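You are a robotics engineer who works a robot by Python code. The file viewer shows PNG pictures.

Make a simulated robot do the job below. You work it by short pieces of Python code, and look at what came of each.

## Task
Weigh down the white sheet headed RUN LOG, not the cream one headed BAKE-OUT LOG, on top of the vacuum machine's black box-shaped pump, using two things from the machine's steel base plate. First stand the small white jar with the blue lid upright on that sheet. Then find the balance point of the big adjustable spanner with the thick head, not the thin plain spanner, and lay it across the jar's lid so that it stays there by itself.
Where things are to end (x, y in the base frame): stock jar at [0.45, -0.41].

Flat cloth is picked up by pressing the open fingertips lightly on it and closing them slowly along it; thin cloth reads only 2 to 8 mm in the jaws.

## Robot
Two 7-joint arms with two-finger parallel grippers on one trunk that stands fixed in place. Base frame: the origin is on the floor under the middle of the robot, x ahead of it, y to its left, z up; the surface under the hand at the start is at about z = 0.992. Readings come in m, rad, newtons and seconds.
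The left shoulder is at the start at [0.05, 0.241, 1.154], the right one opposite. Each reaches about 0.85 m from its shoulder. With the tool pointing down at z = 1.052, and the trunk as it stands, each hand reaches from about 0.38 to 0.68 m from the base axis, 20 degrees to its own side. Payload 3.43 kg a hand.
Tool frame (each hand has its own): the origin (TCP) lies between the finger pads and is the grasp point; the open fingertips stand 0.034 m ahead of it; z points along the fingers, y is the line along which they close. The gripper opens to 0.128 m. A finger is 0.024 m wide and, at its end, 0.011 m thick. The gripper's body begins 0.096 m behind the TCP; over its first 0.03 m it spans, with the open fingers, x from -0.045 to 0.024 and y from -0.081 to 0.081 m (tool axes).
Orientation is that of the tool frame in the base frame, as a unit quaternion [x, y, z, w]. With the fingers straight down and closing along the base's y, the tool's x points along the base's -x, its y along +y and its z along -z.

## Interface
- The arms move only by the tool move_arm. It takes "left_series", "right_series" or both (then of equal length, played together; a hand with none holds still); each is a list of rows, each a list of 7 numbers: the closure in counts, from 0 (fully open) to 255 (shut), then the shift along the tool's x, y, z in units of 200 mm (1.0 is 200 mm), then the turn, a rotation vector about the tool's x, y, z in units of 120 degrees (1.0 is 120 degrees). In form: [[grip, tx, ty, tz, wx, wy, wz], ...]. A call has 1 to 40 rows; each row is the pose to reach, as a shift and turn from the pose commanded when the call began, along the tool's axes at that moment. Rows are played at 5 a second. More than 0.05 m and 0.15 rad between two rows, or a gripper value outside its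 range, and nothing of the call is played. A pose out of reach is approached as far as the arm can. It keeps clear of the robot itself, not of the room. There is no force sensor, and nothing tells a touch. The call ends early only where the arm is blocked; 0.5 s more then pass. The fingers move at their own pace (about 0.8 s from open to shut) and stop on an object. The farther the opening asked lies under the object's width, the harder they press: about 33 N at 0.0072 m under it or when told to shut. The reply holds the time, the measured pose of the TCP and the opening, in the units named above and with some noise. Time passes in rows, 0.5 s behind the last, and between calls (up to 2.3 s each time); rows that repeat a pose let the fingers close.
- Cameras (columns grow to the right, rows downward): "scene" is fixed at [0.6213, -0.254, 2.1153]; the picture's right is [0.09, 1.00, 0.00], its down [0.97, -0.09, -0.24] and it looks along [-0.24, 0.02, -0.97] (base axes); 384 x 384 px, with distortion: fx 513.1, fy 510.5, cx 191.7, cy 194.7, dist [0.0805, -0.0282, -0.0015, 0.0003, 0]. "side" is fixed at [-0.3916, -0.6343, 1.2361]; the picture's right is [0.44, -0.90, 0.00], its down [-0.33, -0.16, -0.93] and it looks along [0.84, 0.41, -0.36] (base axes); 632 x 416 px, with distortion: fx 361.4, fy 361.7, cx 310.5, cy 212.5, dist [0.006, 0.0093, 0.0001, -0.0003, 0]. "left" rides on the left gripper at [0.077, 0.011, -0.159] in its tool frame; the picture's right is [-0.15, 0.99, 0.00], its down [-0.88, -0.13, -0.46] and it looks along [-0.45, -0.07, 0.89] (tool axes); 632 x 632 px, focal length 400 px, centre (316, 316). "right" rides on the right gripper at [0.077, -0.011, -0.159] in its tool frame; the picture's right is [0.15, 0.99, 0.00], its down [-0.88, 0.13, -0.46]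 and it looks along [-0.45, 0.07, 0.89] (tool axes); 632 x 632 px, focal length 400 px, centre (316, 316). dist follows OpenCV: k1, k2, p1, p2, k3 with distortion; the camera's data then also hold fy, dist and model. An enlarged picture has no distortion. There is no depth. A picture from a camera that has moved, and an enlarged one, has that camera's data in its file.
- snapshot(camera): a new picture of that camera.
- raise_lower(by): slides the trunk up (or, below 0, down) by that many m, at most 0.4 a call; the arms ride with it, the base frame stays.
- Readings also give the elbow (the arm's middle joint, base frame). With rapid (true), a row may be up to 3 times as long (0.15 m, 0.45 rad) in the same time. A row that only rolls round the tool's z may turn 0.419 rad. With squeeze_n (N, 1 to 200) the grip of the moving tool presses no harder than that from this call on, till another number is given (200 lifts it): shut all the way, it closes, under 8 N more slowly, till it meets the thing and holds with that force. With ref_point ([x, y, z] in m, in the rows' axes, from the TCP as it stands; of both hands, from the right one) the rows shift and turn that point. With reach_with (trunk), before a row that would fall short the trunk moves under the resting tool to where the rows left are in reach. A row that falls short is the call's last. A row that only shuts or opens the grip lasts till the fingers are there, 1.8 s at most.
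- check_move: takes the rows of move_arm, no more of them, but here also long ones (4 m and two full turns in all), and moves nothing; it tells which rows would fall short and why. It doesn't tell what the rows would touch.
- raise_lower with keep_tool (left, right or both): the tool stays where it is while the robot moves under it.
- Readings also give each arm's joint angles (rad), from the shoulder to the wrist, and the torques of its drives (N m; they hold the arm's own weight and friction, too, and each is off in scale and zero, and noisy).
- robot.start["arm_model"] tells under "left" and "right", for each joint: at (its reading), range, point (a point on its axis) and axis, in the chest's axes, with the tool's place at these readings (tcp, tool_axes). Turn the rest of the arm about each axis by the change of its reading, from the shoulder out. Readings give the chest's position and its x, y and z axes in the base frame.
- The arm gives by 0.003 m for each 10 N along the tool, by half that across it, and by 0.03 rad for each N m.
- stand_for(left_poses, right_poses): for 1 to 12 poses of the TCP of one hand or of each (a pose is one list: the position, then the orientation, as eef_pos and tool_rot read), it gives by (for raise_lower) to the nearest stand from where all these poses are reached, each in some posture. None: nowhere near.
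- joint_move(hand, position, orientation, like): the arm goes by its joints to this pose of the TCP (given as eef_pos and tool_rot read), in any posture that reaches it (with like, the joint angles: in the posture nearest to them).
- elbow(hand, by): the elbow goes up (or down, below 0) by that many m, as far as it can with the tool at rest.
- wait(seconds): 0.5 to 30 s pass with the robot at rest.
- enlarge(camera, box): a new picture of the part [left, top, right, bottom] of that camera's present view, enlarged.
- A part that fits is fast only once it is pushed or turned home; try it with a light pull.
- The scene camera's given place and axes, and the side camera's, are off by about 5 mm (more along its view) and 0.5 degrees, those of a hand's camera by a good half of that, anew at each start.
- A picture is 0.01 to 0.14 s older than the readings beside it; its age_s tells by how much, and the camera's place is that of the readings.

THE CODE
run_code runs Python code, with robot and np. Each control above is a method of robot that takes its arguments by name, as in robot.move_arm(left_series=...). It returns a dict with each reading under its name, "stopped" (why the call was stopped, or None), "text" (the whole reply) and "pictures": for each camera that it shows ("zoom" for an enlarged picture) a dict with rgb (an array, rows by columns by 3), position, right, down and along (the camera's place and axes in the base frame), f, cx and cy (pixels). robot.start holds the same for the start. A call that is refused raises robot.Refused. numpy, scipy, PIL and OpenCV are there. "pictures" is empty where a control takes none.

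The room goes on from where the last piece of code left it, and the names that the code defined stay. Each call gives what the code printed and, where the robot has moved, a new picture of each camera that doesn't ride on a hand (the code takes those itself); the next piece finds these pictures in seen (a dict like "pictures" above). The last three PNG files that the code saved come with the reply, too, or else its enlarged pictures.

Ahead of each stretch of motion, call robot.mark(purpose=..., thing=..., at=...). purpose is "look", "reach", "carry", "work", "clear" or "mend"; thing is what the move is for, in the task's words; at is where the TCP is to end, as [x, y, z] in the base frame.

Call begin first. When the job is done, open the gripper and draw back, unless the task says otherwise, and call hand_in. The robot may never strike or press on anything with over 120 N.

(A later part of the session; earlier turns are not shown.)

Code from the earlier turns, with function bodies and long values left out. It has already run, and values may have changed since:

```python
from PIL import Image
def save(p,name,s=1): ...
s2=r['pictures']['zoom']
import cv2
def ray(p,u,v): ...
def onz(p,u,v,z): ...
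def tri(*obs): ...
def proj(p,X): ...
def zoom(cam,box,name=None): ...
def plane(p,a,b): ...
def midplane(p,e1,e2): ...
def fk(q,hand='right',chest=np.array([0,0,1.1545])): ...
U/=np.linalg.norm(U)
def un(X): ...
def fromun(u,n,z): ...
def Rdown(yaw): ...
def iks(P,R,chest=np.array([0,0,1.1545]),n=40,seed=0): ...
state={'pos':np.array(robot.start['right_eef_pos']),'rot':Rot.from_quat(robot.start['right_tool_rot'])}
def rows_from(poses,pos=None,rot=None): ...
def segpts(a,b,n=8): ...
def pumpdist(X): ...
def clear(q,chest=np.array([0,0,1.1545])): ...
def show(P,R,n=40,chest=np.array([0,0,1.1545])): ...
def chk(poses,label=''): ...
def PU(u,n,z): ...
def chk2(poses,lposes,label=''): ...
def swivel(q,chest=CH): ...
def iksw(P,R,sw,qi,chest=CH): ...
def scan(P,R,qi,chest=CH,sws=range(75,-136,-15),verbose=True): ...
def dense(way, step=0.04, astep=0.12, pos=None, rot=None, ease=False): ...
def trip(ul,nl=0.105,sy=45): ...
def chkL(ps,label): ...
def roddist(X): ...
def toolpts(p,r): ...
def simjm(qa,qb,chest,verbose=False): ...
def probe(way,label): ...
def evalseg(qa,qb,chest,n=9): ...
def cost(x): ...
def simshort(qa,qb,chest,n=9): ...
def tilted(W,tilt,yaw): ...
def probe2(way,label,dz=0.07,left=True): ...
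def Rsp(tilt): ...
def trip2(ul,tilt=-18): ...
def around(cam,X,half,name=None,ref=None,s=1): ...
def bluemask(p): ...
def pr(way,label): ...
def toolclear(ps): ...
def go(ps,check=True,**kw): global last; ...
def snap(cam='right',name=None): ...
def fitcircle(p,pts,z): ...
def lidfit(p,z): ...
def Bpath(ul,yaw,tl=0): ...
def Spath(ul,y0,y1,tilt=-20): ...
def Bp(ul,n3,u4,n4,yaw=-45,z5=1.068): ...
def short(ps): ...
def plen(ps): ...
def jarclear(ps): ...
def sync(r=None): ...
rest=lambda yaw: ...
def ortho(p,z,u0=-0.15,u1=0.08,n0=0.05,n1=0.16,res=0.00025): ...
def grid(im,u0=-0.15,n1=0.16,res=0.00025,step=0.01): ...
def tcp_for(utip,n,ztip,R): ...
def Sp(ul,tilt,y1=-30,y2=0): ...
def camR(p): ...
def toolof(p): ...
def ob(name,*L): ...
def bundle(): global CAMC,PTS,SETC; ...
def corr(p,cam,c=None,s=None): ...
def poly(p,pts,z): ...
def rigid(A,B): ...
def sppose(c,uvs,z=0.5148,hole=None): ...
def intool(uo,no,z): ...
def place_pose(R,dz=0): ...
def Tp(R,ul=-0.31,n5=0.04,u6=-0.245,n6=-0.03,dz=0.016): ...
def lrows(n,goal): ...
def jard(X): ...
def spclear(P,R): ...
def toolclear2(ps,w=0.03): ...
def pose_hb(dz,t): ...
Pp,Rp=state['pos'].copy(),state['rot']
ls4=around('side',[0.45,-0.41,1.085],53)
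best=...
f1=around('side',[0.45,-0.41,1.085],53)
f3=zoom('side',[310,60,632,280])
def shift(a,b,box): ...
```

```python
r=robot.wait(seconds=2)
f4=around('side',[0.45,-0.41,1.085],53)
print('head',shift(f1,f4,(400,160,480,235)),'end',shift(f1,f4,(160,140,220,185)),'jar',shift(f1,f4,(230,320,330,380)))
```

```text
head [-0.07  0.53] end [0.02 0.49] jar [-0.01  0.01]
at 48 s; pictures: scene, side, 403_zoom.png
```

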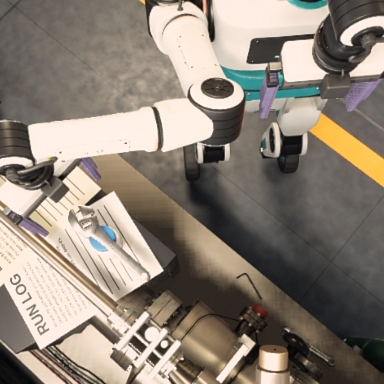

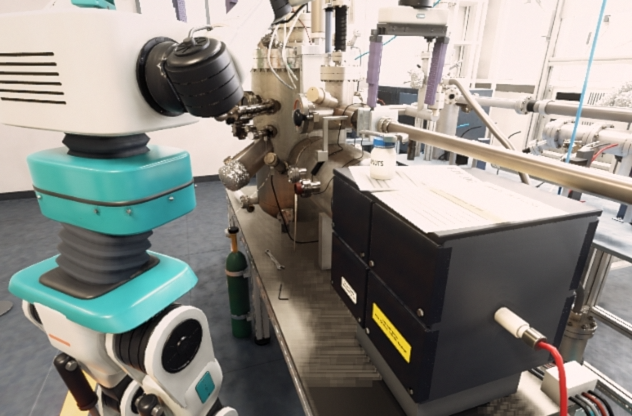

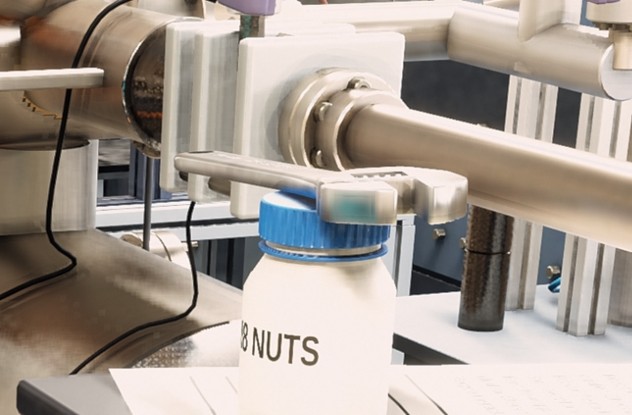

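```python
print('self',shift(f1,f1,(400,160,480,235)),shift(f1,f1,(160,140,220,185)))
print('even',shift(f1,f4,(400,160,480,240)),shift(f1,f4,(160,140,220,188)))
```

```text
self [0.  0.5] [0.  0.5]
even [-0.08  0.04] [-0.04  0.  ]
at 48 s; pictures: none, as the robot has not moved
```

Request:
hand_in()

```text
Handed in.
```

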